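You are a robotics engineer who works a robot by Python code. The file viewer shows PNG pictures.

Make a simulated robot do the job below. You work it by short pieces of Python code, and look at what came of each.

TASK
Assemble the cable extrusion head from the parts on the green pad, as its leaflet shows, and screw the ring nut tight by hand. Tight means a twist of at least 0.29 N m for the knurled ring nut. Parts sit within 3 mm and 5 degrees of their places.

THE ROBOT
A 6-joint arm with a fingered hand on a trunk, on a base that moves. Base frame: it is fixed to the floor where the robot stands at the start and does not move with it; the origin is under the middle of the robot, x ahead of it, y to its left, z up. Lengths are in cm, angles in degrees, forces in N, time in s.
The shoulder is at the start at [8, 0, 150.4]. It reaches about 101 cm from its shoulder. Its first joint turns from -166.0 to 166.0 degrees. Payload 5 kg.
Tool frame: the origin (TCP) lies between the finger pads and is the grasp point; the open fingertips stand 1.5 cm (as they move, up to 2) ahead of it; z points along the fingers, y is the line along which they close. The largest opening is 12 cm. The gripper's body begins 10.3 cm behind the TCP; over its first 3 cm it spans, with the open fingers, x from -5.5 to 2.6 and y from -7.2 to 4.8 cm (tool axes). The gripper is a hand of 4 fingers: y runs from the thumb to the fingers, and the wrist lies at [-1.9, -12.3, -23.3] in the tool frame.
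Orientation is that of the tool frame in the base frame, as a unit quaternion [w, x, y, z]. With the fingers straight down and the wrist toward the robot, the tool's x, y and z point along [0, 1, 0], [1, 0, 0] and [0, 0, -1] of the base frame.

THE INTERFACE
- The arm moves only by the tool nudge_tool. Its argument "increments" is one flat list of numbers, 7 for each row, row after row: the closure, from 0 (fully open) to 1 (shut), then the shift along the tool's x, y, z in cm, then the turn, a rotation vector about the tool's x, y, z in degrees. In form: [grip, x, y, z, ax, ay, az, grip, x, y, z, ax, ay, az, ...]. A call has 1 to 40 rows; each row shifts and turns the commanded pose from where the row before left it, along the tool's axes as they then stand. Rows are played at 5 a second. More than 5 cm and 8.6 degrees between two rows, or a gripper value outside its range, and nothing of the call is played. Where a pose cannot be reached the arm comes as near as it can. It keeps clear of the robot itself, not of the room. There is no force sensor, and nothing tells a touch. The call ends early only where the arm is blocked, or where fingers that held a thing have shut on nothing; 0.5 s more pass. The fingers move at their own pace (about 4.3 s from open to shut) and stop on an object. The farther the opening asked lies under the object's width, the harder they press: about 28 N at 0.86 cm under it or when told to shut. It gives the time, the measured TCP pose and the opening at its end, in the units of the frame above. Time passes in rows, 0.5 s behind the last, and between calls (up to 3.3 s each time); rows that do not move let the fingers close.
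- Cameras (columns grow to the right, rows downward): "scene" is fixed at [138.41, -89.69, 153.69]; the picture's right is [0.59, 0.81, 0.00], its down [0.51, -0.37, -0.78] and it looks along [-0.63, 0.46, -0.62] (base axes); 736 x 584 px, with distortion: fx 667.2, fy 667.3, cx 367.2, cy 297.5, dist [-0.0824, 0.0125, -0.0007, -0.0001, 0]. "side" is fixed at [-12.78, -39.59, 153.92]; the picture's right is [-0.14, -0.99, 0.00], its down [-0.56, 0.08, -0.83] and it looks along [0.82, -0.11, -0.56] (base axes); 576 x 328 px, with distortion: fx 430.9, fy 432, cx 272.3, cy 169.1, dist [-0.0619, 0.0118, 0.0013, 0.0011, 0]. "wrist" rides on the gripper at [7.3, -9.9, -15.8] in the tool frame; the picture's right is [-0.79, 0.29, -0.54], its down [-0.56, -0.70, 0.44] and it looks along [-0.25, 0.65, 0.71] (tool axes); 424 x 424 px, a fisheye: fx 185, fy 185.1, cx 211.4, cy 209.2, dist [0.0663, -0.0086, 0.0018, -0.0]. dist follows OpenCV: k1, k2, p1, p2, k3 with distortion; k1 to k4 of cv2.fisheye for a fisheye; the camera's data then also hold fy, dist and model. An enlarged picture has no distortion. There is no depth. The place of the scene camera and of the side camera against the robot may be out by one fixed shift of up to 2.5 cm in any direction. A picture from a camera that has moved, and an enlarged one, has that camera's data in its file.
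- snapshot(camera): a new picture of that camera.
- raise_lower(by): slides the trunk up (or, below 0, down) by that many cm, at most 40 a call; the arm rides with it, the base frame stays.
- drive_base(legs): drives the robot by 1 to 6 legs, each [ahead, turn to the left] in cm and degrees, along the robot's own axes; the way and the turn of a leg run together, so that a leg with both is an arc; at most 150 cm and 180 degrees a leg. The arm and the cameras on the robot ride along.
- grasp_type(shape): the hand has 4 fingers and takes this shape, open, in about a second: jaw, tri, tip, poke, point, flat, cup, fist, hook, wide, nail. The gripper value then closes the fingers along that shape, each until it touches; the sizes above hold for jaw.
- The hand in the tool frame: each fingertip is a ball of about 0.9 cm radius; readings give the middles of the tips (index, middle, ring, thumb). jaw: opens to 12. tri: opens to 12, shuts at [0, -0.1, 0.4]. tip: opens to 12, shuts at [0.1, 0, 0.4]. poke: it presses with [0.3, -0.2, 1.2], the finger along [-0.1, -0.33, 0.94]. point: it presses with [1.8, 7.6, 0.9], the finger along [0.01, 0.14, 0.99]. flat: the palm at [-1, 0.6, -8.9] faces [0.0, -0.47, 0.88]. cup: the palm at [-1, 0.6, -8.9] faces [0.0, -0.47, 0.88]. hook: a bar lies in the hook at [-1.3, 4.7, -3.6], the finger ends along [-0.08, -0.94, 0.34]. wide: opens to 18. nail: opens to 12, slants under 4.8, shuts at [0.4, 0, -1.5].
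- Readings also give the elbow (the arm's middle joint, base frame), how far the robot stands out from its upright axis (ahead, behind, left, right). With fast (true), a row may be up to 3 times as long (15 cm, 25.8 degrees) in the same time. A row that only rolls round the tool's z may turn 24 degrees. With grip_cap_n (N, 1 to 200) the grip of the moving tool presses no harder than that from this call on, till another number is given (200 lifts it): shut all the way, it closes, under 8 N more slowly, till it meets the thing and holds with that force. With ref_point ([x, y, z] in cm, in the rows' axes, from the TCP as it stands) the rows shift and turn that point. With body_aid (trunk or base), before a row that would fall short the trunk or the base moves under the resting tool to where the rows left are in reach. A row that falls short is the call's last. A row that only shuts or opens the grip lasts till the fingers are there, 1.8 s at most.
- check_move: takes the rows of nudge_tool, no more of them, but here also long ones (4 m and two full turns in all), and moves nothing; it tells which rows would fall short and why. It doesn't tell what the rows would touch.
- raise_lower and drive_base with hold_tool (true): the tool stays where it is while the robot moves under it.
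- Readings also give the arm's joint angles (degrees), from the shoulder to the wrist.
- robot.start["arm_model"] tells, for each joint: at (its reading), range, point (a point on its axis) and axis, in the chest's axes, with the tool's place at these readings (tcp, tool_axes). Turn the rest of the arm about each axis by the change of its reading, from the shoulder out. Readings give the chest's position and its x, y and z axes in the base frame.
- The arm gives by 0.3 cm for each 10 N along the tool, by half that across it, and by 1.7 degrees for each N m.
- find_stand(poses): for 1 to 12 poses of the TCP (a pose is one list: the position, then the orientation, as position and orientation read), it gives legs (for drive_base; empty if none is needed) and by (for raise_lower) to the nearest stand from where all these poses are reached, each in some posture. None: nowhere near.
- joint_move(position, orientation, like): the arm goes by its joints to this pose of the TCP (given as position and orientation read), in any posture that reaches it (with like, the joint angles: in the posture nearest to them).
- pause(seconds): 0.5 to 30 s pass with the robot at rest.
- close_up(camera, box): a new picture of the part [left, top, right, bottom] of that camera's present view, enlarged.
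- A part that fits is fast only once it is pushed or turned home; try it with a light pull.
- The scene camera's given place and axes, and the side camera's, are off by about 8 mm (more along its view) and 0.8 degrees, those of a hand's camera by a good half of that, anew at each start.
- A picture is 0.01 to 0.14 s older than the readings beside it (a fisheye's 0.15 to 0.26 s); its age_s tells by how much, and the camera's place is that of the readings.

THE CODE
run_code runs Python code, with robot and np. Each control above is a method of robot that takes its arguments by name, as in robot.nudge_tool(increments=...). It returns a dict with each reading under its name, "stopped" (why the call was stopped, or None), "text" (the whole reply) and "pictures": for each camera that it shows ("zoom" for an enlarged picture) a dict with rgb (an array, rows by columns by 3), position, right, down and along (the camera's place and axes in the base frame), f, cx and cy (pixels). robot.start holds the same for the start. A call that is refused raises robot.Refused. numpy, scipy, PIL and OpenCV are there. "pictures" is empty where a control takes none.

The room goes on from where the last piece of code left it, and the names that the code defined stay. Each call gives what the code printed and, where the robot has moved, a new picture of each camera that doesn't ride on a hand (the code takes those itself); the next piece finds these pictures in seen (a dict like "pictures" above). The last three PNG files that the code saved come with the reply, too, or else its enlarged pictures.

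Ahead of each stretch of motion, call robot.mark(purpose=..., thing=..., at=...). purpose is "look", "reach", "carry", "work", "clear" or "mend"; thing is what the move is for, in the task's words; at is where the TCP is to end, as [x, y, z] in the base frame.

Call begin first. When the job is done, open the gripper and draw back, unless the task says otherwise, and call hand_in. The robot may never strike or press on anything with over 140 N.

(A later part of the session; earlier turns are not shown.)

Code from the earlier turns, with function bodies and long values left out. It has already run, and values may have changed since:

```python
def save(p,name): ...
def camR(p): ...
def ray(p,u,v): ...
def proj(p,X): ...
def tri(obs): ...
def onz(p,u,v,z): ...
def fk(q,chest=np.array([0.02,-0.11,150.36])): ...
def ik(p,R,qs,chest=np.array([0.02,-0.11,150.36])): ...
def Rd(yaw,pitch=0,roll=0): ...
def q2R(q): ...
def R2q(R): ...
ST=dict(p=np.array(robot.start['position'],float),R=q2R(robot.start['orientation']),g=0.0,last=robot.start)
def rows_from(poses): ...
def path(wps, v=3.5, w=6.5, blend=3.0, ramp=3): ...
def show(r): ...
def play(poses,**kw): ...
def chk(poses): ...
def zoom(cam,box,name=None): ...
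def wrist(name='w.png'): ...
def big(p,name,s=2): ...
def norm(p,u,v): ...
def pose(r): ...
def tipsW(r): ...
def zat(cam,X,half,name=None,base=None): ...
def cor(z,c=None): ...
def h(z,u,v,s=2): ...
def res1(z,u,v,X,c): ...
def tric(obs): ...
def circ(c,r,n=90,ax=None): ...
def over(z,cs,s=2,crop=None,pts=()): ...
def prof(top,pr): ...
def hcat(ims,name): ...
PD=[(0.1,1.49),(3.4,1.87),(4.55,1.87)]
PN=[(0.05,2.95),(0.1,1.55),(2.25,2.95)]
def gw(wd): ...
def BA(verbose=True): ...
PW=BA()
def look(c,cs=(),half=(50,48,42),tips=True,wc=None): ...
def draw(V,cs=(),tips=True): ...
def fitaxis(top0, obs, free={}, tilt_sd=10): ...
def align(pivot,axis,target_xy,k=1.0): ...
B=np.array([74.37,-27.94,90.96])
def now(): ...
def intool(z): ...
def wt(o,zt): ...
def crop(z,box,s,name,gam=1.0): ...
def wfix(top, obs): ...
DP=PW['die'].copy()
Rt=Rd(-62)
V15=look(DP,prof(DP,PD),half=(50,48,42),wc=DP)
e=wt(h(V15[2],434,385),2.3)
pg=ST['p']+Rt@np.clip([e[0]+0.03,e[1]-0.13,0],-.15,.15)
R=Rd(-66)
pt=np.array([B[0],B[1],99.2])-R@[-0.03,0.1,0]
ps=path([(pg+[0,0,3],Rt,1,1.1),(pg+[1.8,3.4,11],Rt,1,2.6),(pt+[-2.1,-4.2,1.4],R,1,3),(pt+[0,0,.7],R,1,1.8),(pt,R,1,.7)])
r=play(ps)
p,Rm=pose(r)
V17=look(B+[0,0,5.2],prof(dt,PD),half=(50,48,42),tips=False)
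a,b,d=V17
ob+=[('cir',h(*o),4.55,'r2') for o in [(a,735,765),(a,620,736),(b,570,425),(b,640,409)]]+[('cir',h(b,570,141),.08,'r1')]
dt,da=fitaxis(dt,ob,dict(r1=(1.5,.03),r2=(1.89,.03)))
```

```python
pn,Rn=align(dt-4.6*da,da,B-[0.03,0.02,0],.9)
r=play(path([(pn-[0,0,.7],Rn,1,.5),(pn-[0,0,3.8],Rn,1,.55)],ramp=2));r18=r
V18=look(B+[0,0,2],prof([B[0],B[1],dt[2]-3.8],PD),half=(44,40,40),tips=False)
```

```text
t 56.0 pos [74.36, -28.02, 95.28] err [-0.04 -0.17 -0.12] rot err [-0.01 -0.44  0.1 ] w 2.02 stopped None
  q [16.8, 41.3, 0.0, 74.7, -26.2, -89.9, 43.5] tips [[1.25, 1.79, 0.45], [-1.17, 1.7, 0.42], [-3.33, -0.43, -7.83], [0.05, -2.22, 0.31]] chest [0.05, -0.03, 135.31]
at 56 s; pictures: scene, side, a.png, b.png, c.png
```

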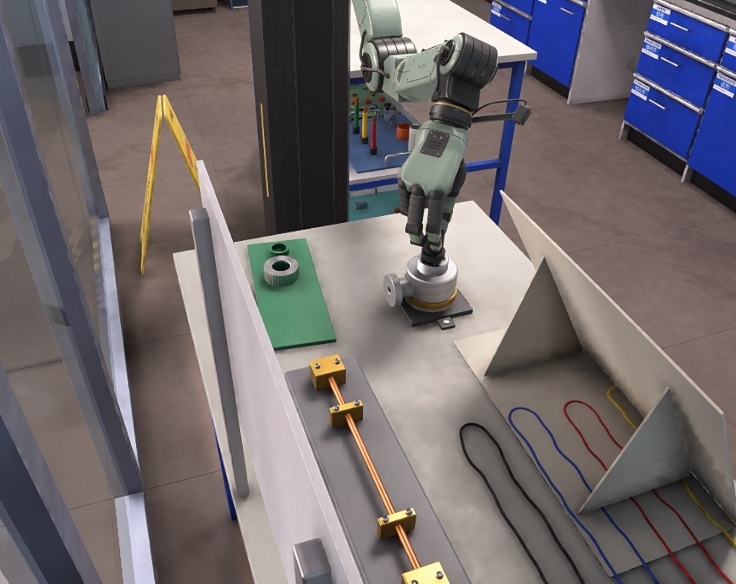

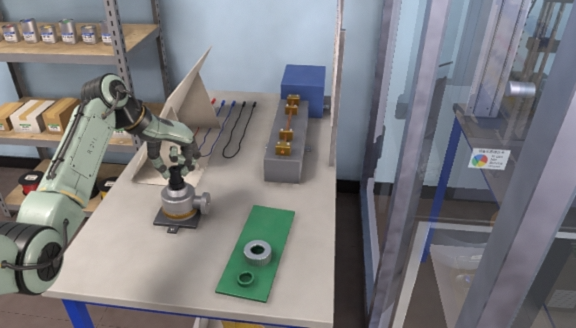

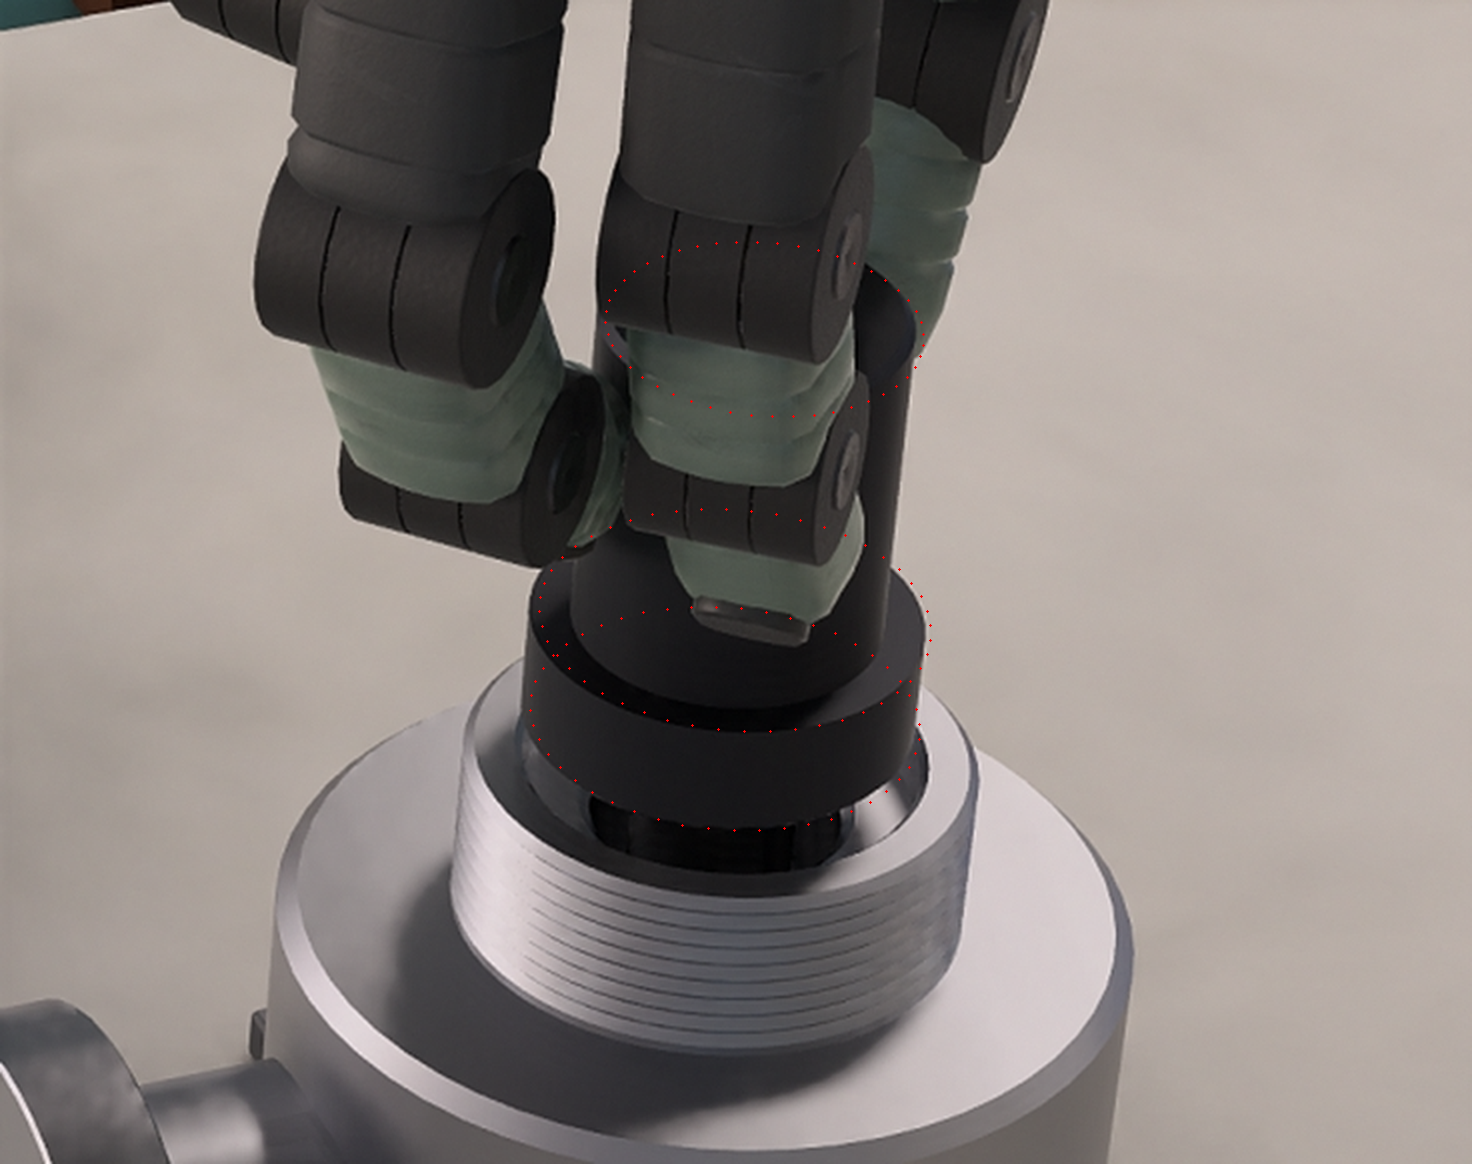

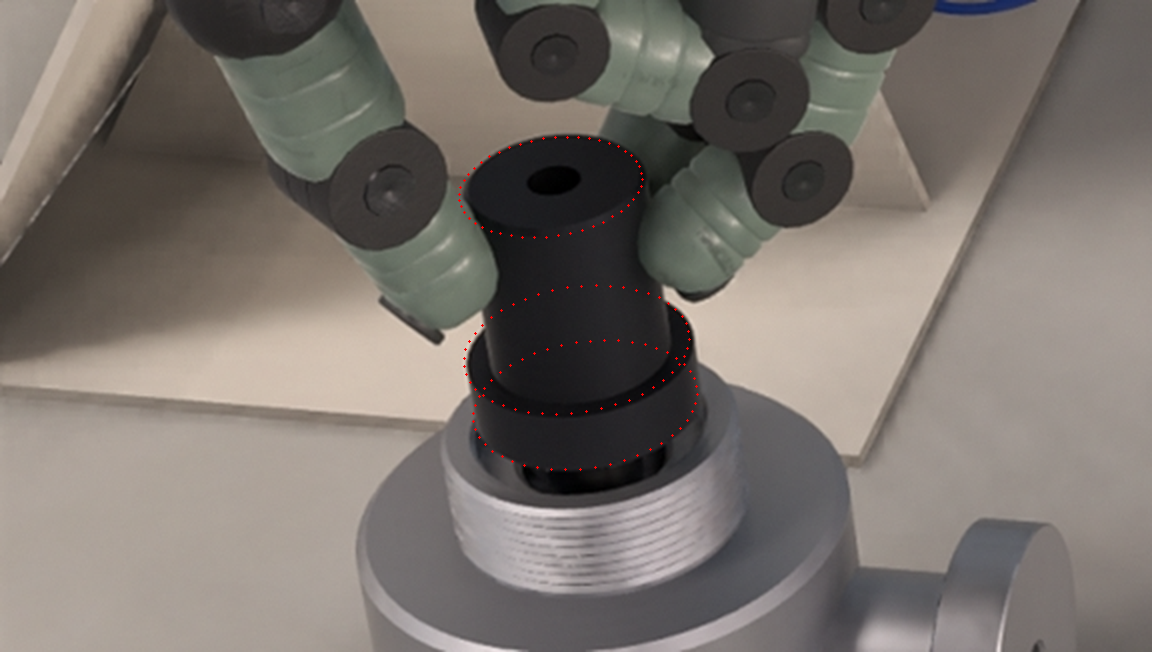

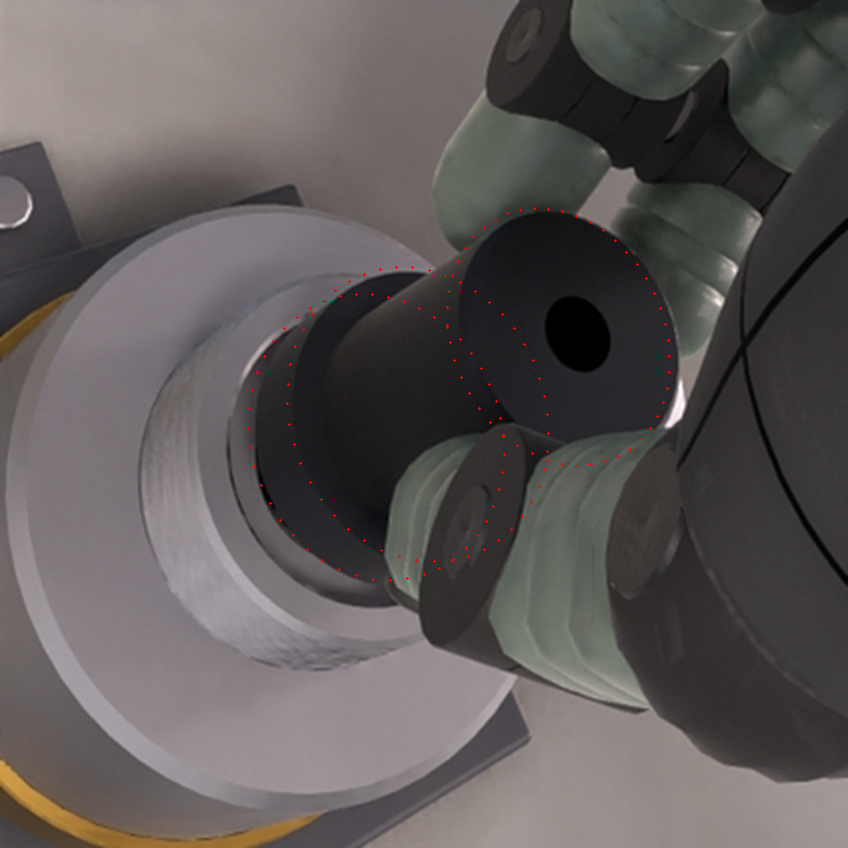

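```python
pn=ST['p']+[0.035,0.04,0]
r=play([(pn-[0,0,z],Rn,1) for z in(.12,.35,.6,.85,1.05,1.2,1.28)]);r19=r
V19=look(B+[0,0,2],prof([B[0],B[1],94.96],PD),half=(44,40,40),tips=False)
```

```text
t 57.5 pos [74.39, -27.72, 94.19] err [-0.04  0.09  0.07] rot err [-0.15 -0.36  0.1 ] w 2.1 stopped None
  q [16.7, 40.8, 0.0, 73.7, -26.2, -88.5, 44.3] tips [[1.25, 1.79, 0.45], [-1.17, 1.7, 0.42], [-3.33, -0.43, -7.83], [0.05, -2.22, 0.31]] chest [-0.03, 0.0, 135.32]
at 58 s; pictures: scene, side, a.png, b.png, c.png
```

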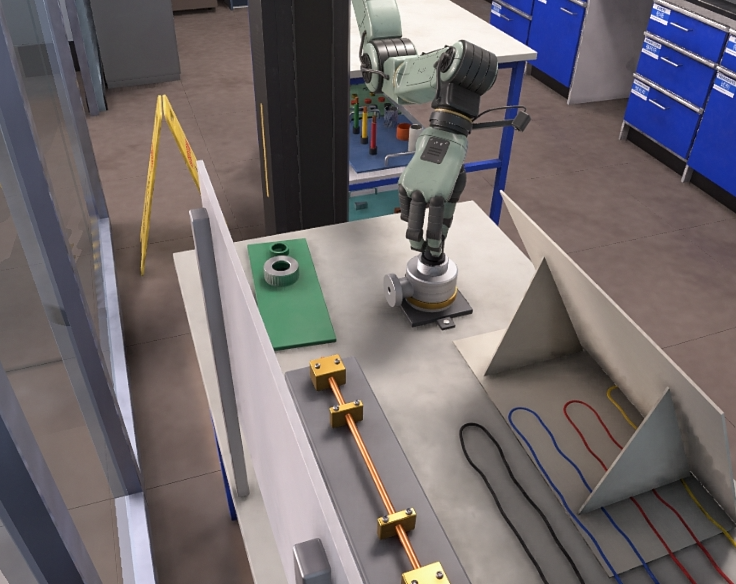

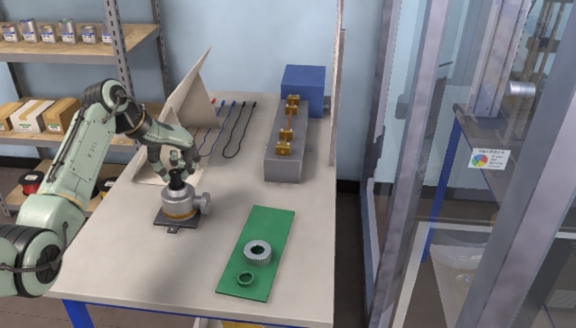

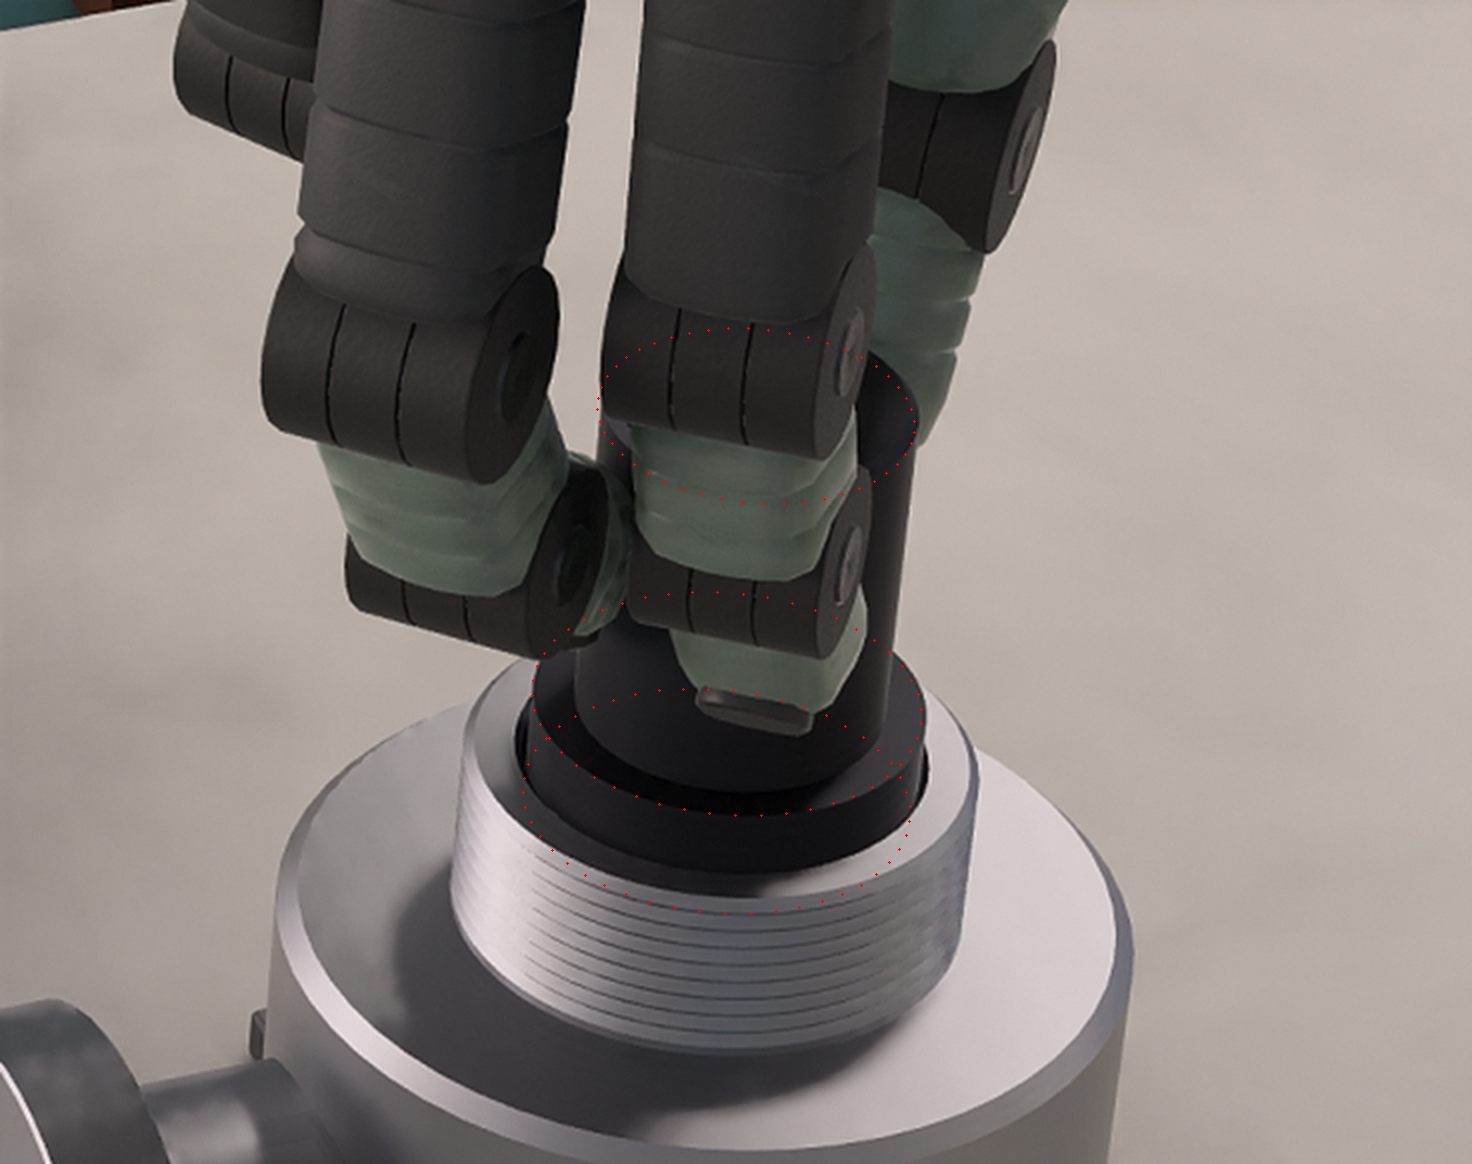

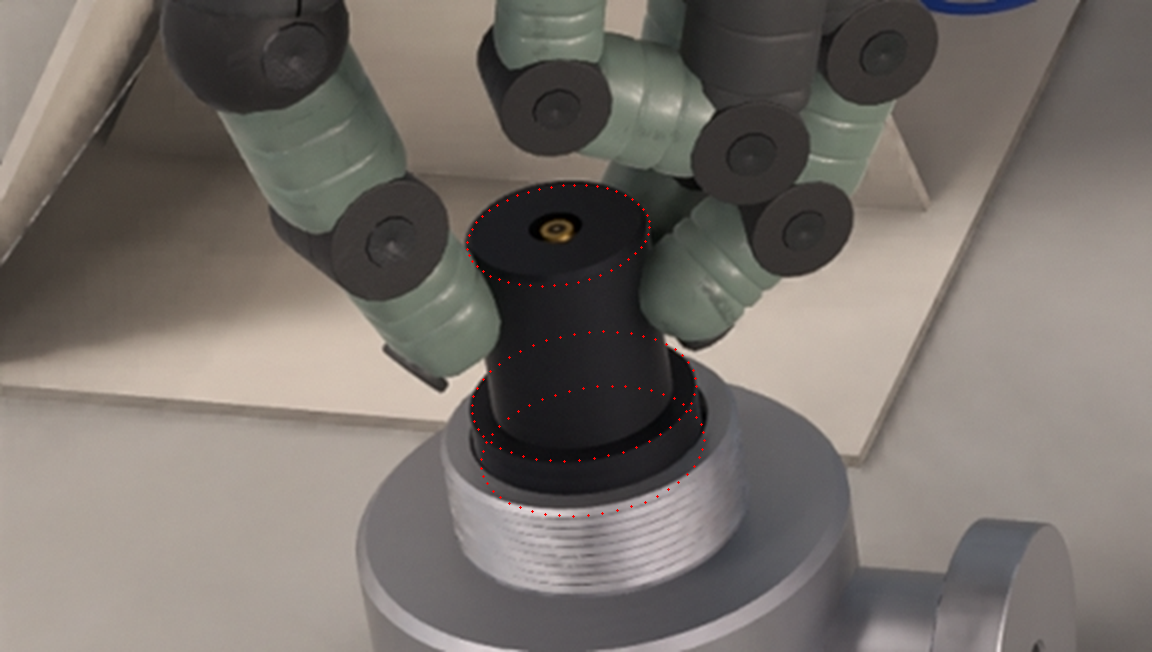

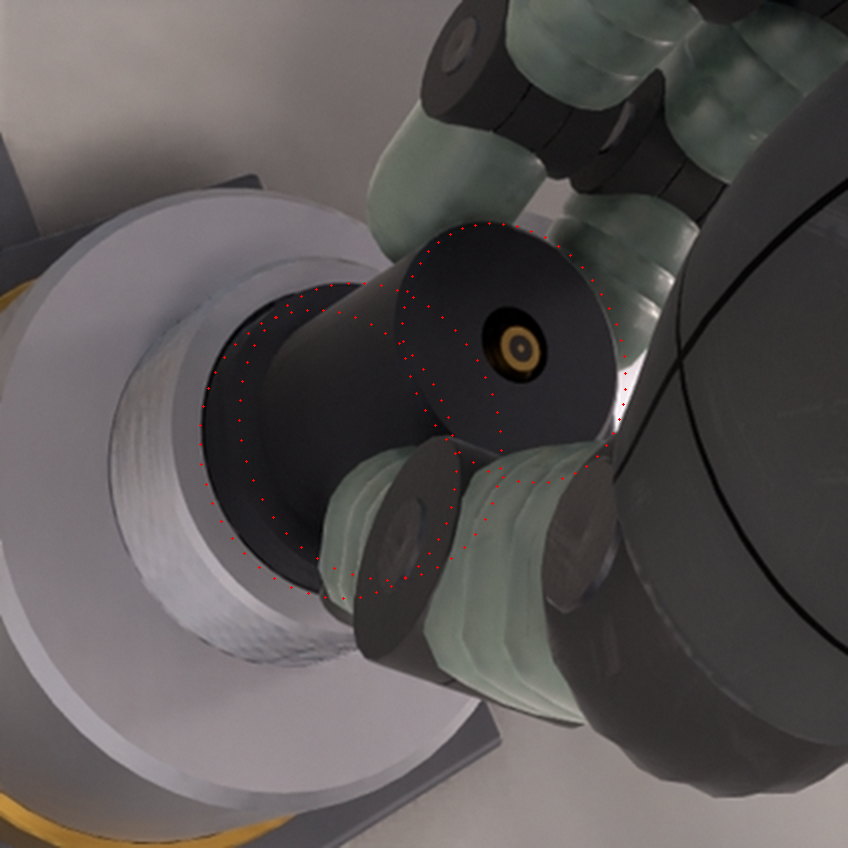

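```python
NP=PW['nut'].copy();Rt=Rd(20)
ph=np.array([NP[0],NP[1],88.0])-Rt@[-0.03,0.08,0]
p0=ST['p'].copy()
robot.mark(purpose='clear',thing='black die',at=[round(float(x),1) for x in p0+[0,0,3.6]])
ps=[(p0+[0,0,z],Rn,gw(w_)) for z,w_ in[(.1,2.8),(.2,3.3),(.25,3.8),(.35,4.3),(.8,4.8),(1.7,5.3),(2.7,5.8),(3.6,6.2)]]
r=play(ps)
robot.mark(purpose='reach',thing='ring nut',at=[round(float(ph[0]),1),round(float(ph[1]),1),84.8])
ps=path([(p0+[-4,-3.8,4.2],Rd(-48),gw(7.5),2.5),(ph+[1.2,1.1,3.5],Rt,gw(8),3.2),(ph,Rt,gw(8),2)],w=8)
chk(ps)
r=play(ps);r20=r
V20=look(NP,prof(NP,PN),half=(55,52,50),wc=NP+[0,0,.5])
```

```text
t 60.7 pos [74.49, -27.78, 97.45] err [ 0.06  0.03 -0.27] rot err [-0.04 -0.33  0.1 ] w 5.97 stopped None
  q [16.6, 42.7, 0.0, 76.0, -26.3, -92.4, 42.4] tips [[1.08, 3.96, 0.47], [-1.11, 4.02, 0.43], [-3.26, -0.78, -6.67], [0.02, -3.95, 0.29]] chest [0.03, -0.02, 135.31]
16 every row is in reach
fingertips at the last pose, as now bent (base frame): [[58.9, -43.2, 87.4], [59.8, -45.2, 87.5], [56.0, -48.9, 94.5], [51.9, -46.9, 87.6]]
t 64.2 pos [55.71, -45.64, 87.87] err [ 0.09 -0.13 -0.13] rot err [-0.22  0.29 -0.2 ] w 7.88 stopped None
  q [54.6, 40.8, 0.0, 62.6, 35.8, -91.9, -69.8] tips [[1.18, 4.94, 0.46], [-1.1, 4.77, 0.39], [-3.26, -0.78, -6.67], [0.01, -4.99, 0.35]] chest [0.02, -0.05, 135.31]
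at 64 s; pictures: scene, side, a.png, b.png, c.png
```

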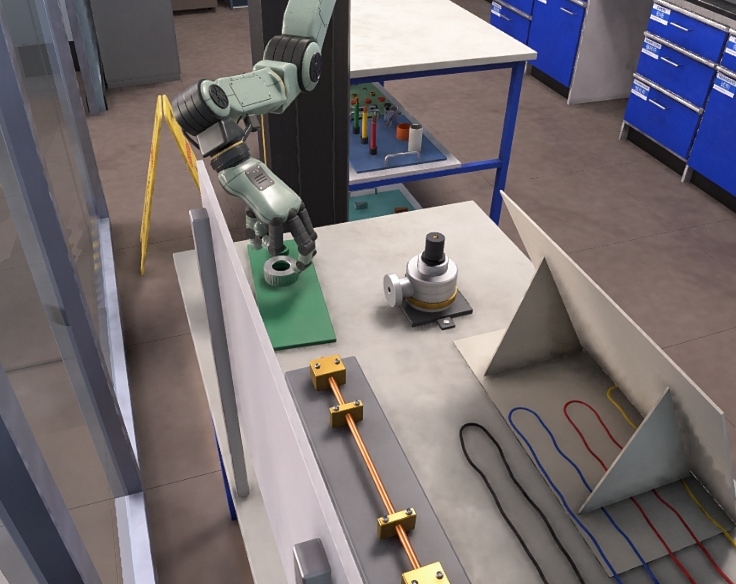

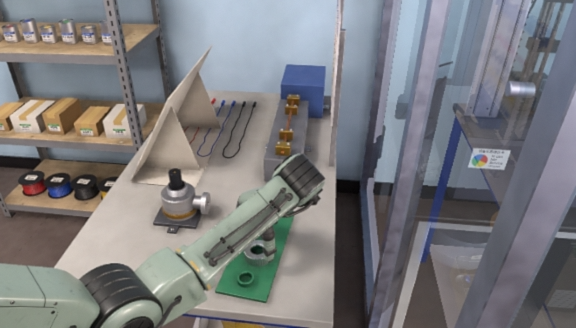

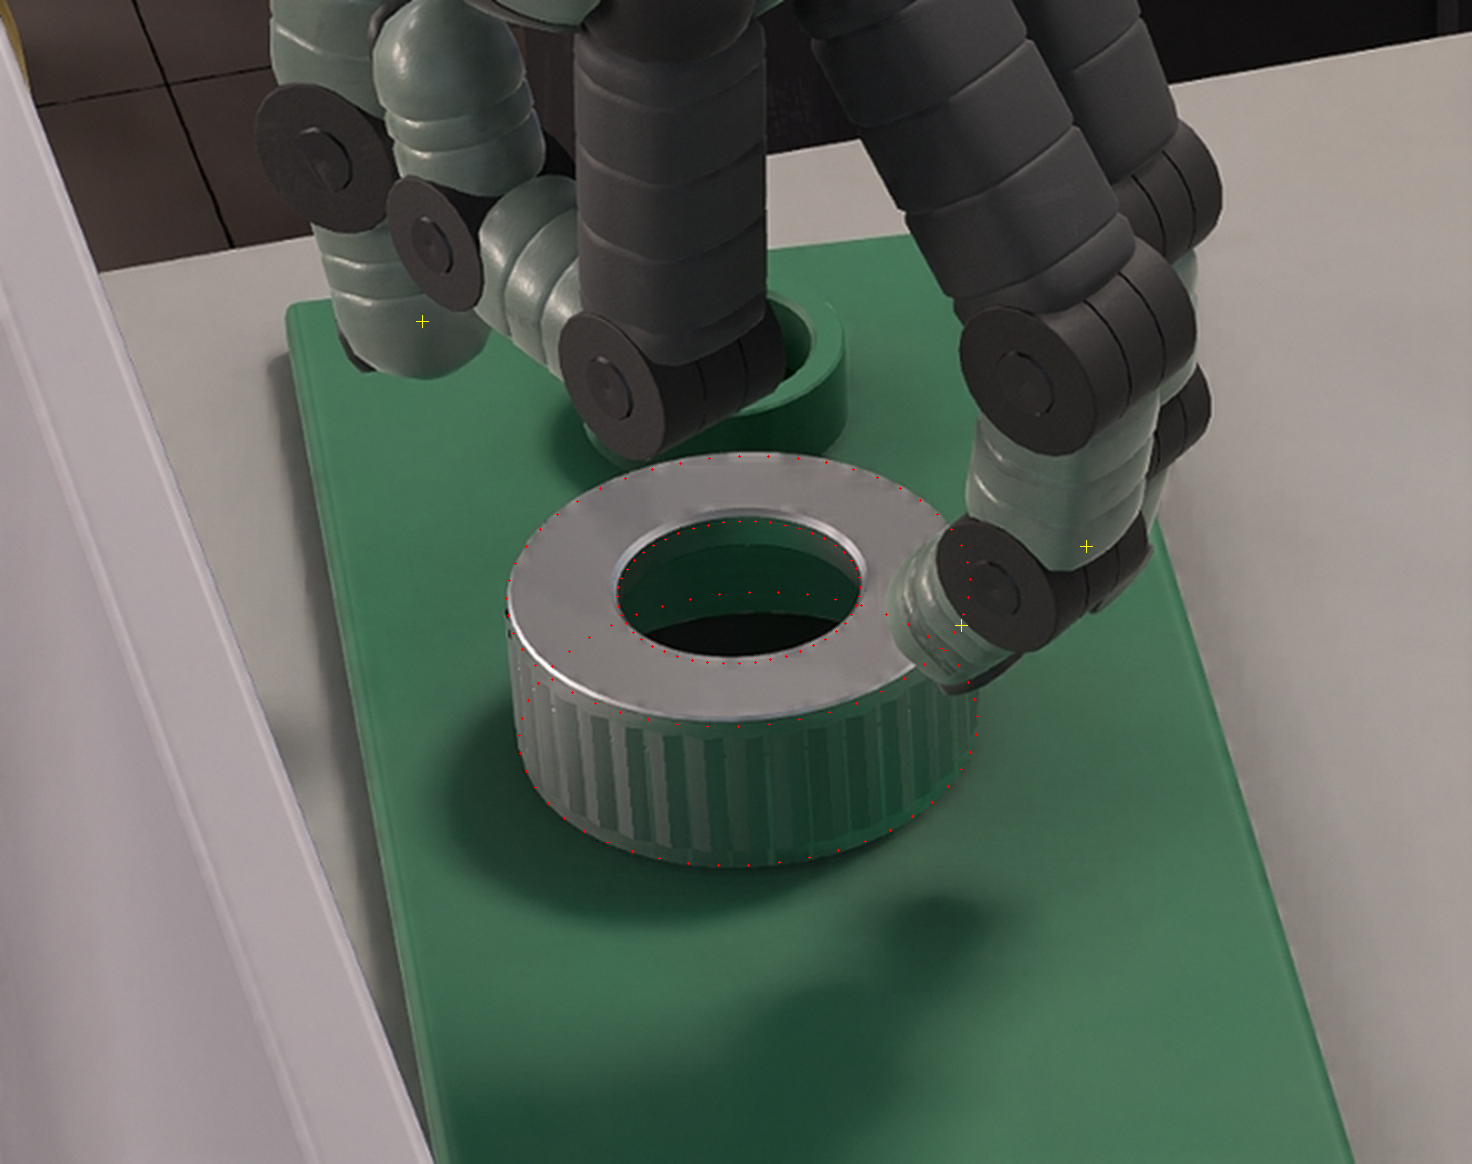

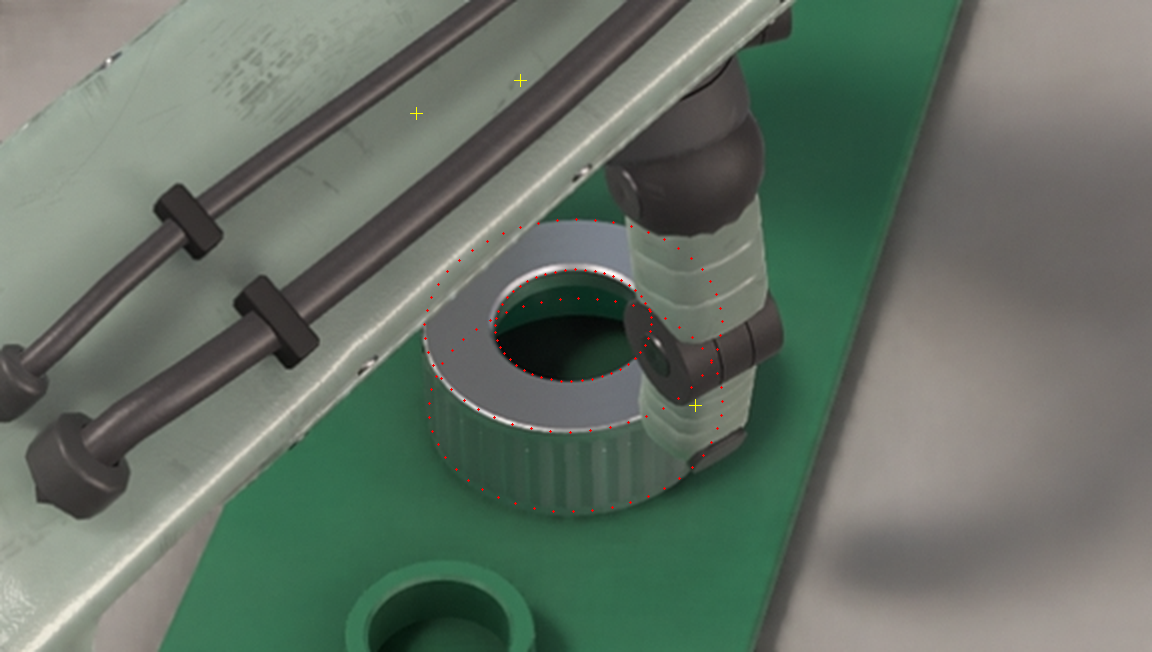

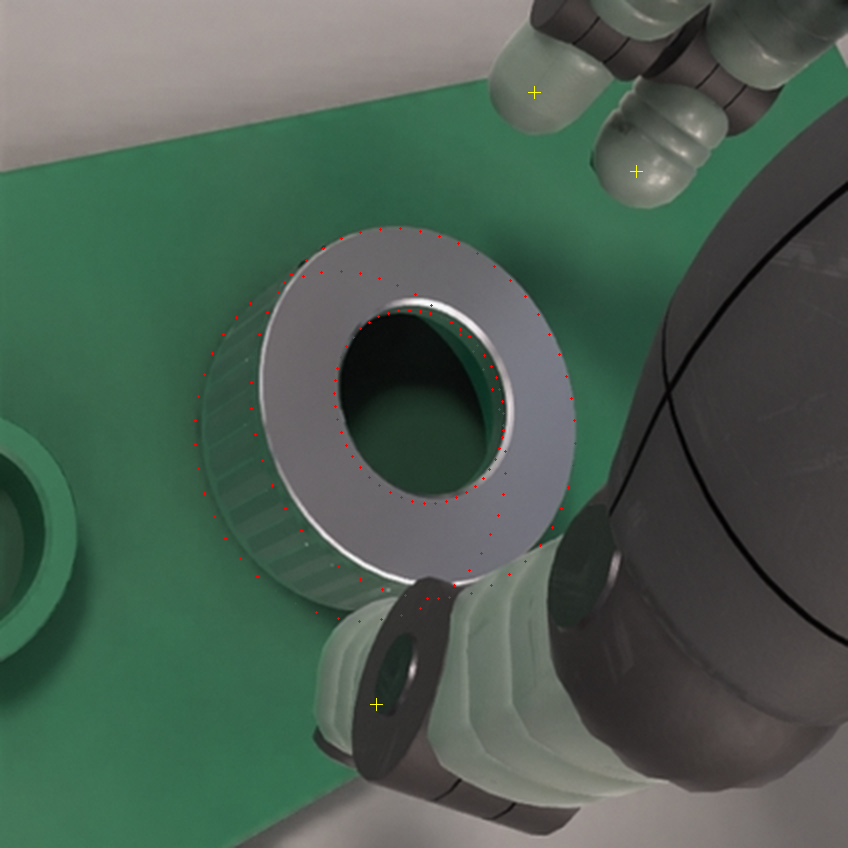

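```python
pg=ST['p'].copy();pg[2]=84.88
ps=path([(pg,Rt,gw(7.0))],v=1.1,ramp=2)+[(pg,Rt,1.0),(pg,Rt,1.0)]
r=play(ps,grip_cap_n=14);r21=r
V21=look(NP-[0,0,.5],prof(NP,PN),half=(55,52,50),wc=NP)
```

```text
t 67.2 pos [55.72, -45.51, 84.71] err [ 0.1   0.   -0.17] rot err [-0.12  0.23 -0.11] w 5.05 stopped None
  q [54.5, 40.3, 0.0, 58.2, 35.7, -87.8, -72.6] tips [[1.06, 3.42, 0.49], [-1.18, 3.42, 0.39], [-3.31, -0.67, -7.29], [0.02, -3.59, 0.36]] chest [0.03, -0.03, 135.31]
at 67 s; pictures: scene, side, a.png, b.png, c.png
```

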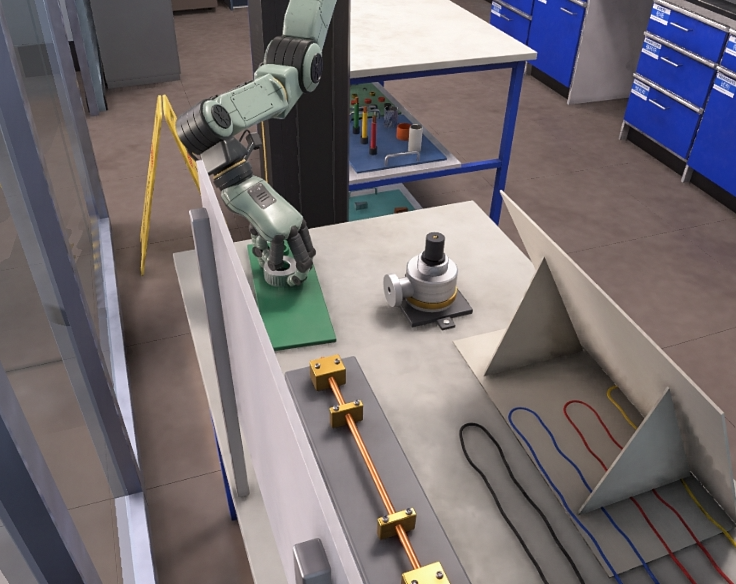

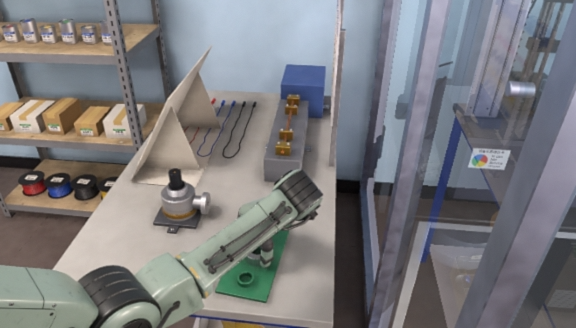

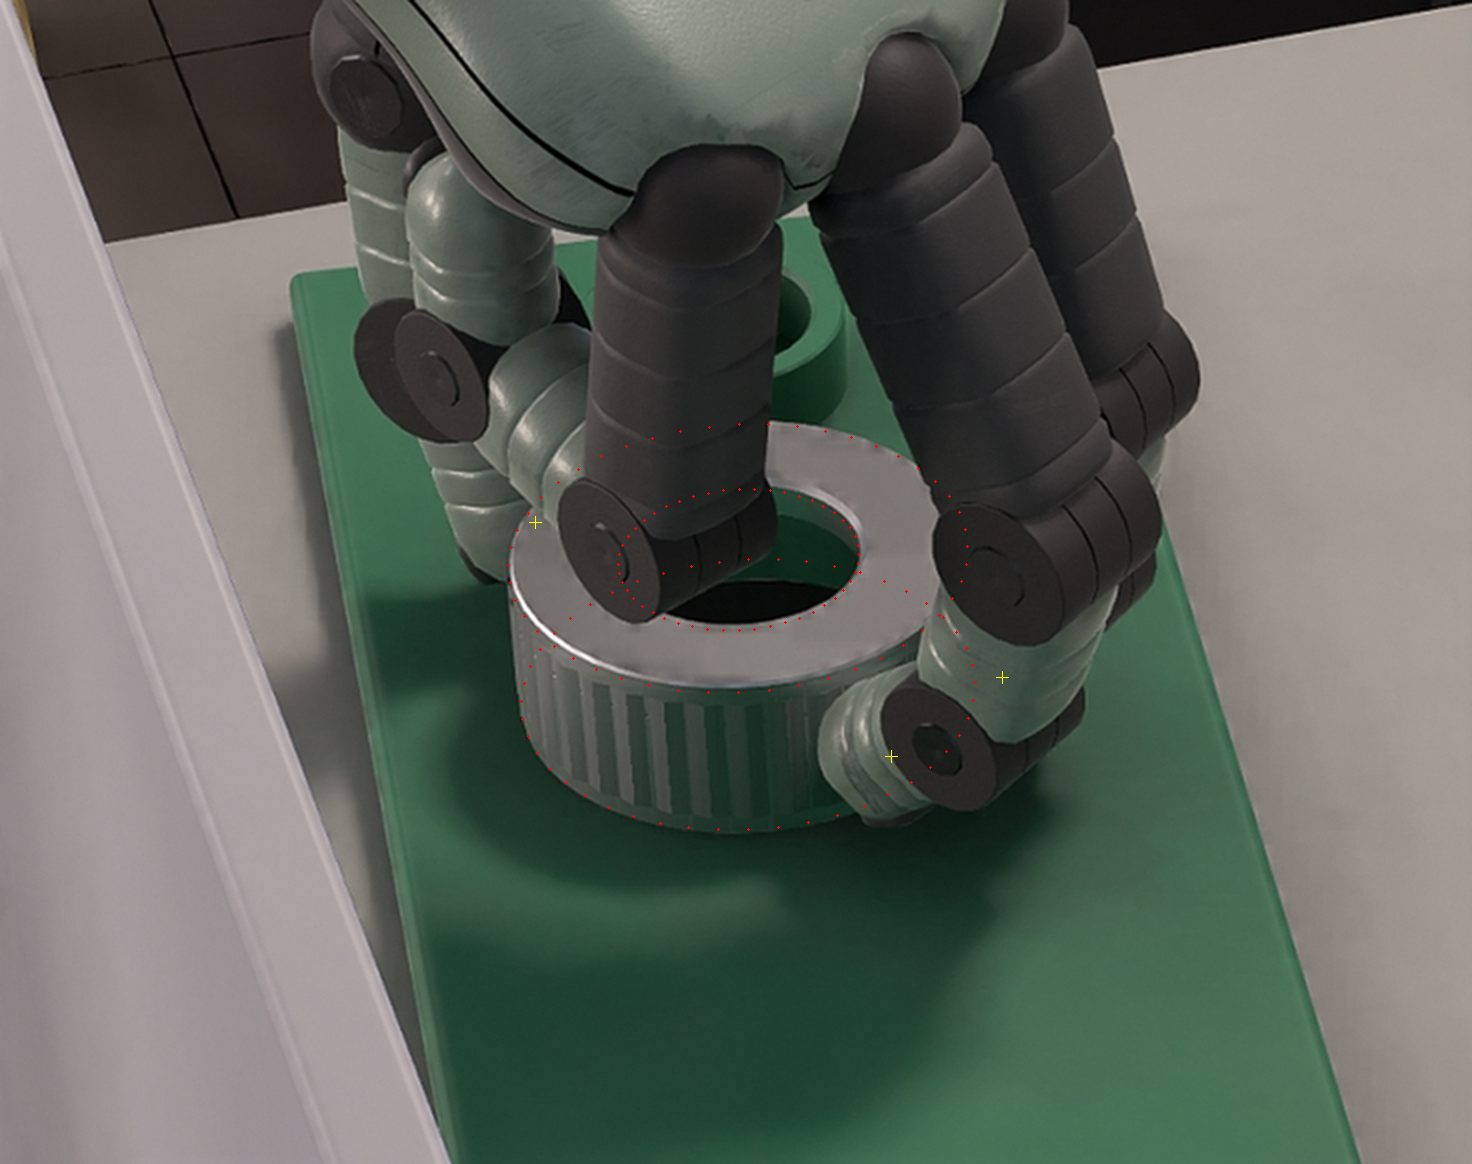

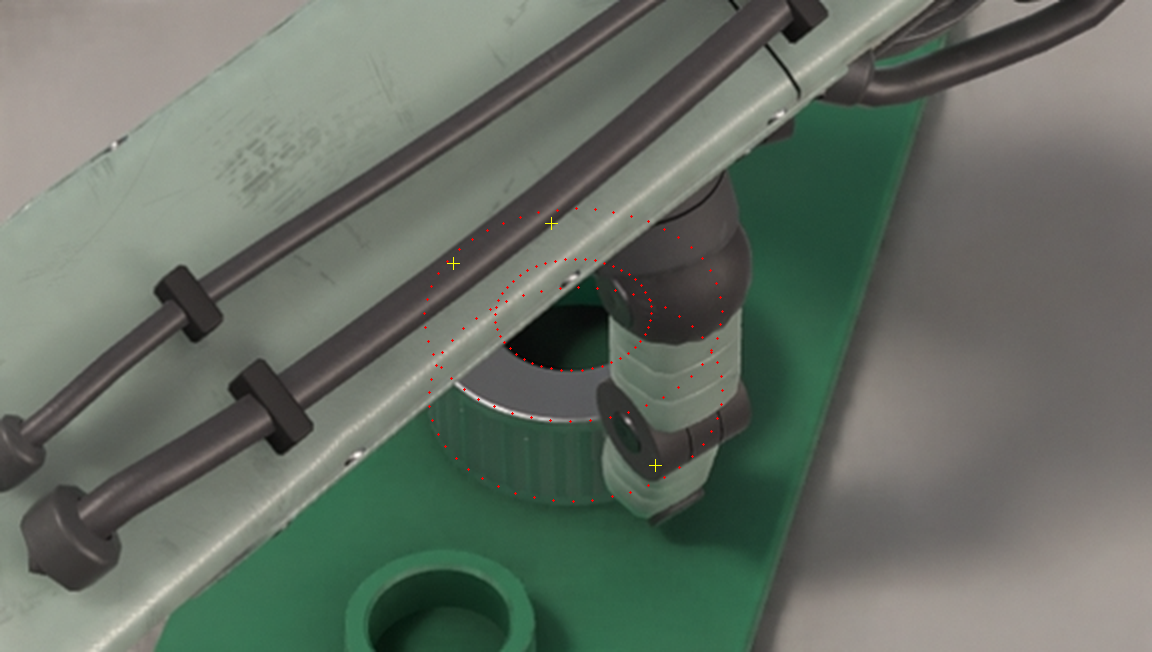

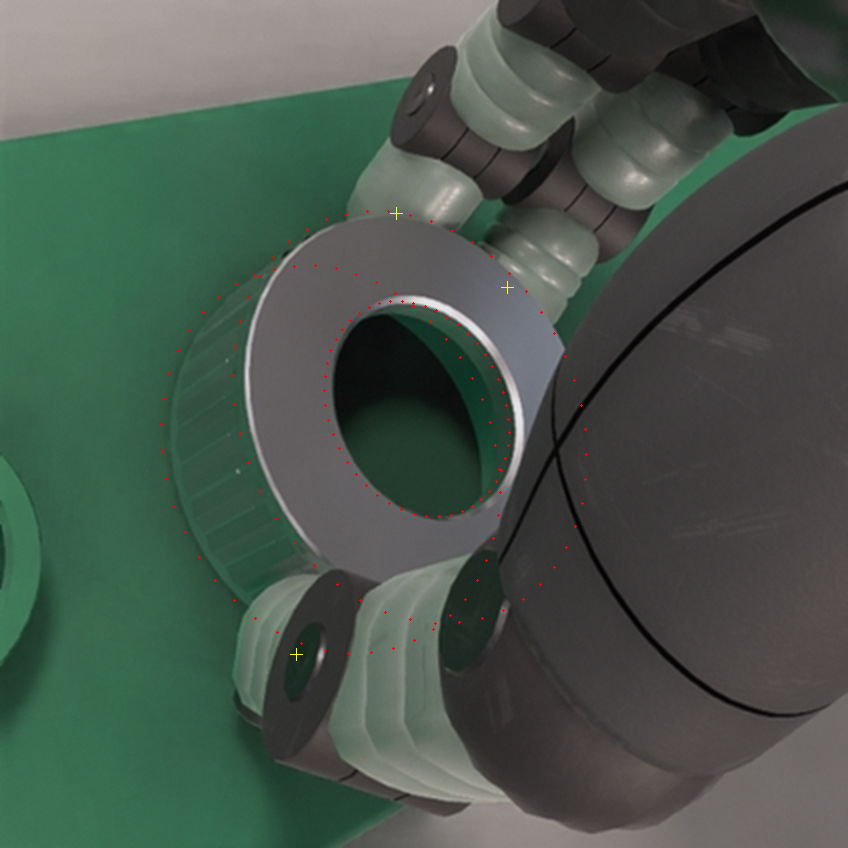

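```python
R=Rd(40)
pt=np.array([B[0],B[1],95.65])-R@[-0.03,0.08,0]
robot.mark(purpose='carry',thing='ring nut',at=[round(float(pt[0]),1),round(float(pt[1]),1),92.3])
ps=path([(pg+[0,0,2.6],Rt,1,1.1),(pg+[4,3.8,9.5],Rd(24),1,2.6),(pt+[-4.8,-4.5,2.9],Rd(36),1,3),(pt+[0,0,2.5],R,1,1.8),(pt,R,1,.7)])
chk(ps)
r=play(ps);r22=r
p,Rm=pose(r)
nt=p+Rm@[-0.03,0.08,-0.63]
V22=look(B+[0,0,4],prof(nt,PN),half=(50,48,48),tips=False)
```

```text
21 every row is in reach
fingertips at the last pose, as now bent (base frame): [[76.2, -25.0, 95.0], [77.6, -26.7, 95.1], [75.9, -31.0, 102.8], [71.5, -30.3, 95.1]]
t 71.6 pos [74.45, -28.01, 95.47] err [ 0.16 -0.04 -0.18] rot err [-0.06  0.15  0.16] w 5.03 stopped None
  q [32.8, 54.0, 0.0, 49.6, 35.2, -91.0, -68.0] tips [[1.06, 3.42, 0.49], [-1.18, 3.42, 0.39], [-3.3, -0.52, -7.78], [0.02, -3.59, 0.36]] chest [0.05, -0.04, 135.31]
at 72 s; pictures: scene, side, a.png, b.png, c.png
```

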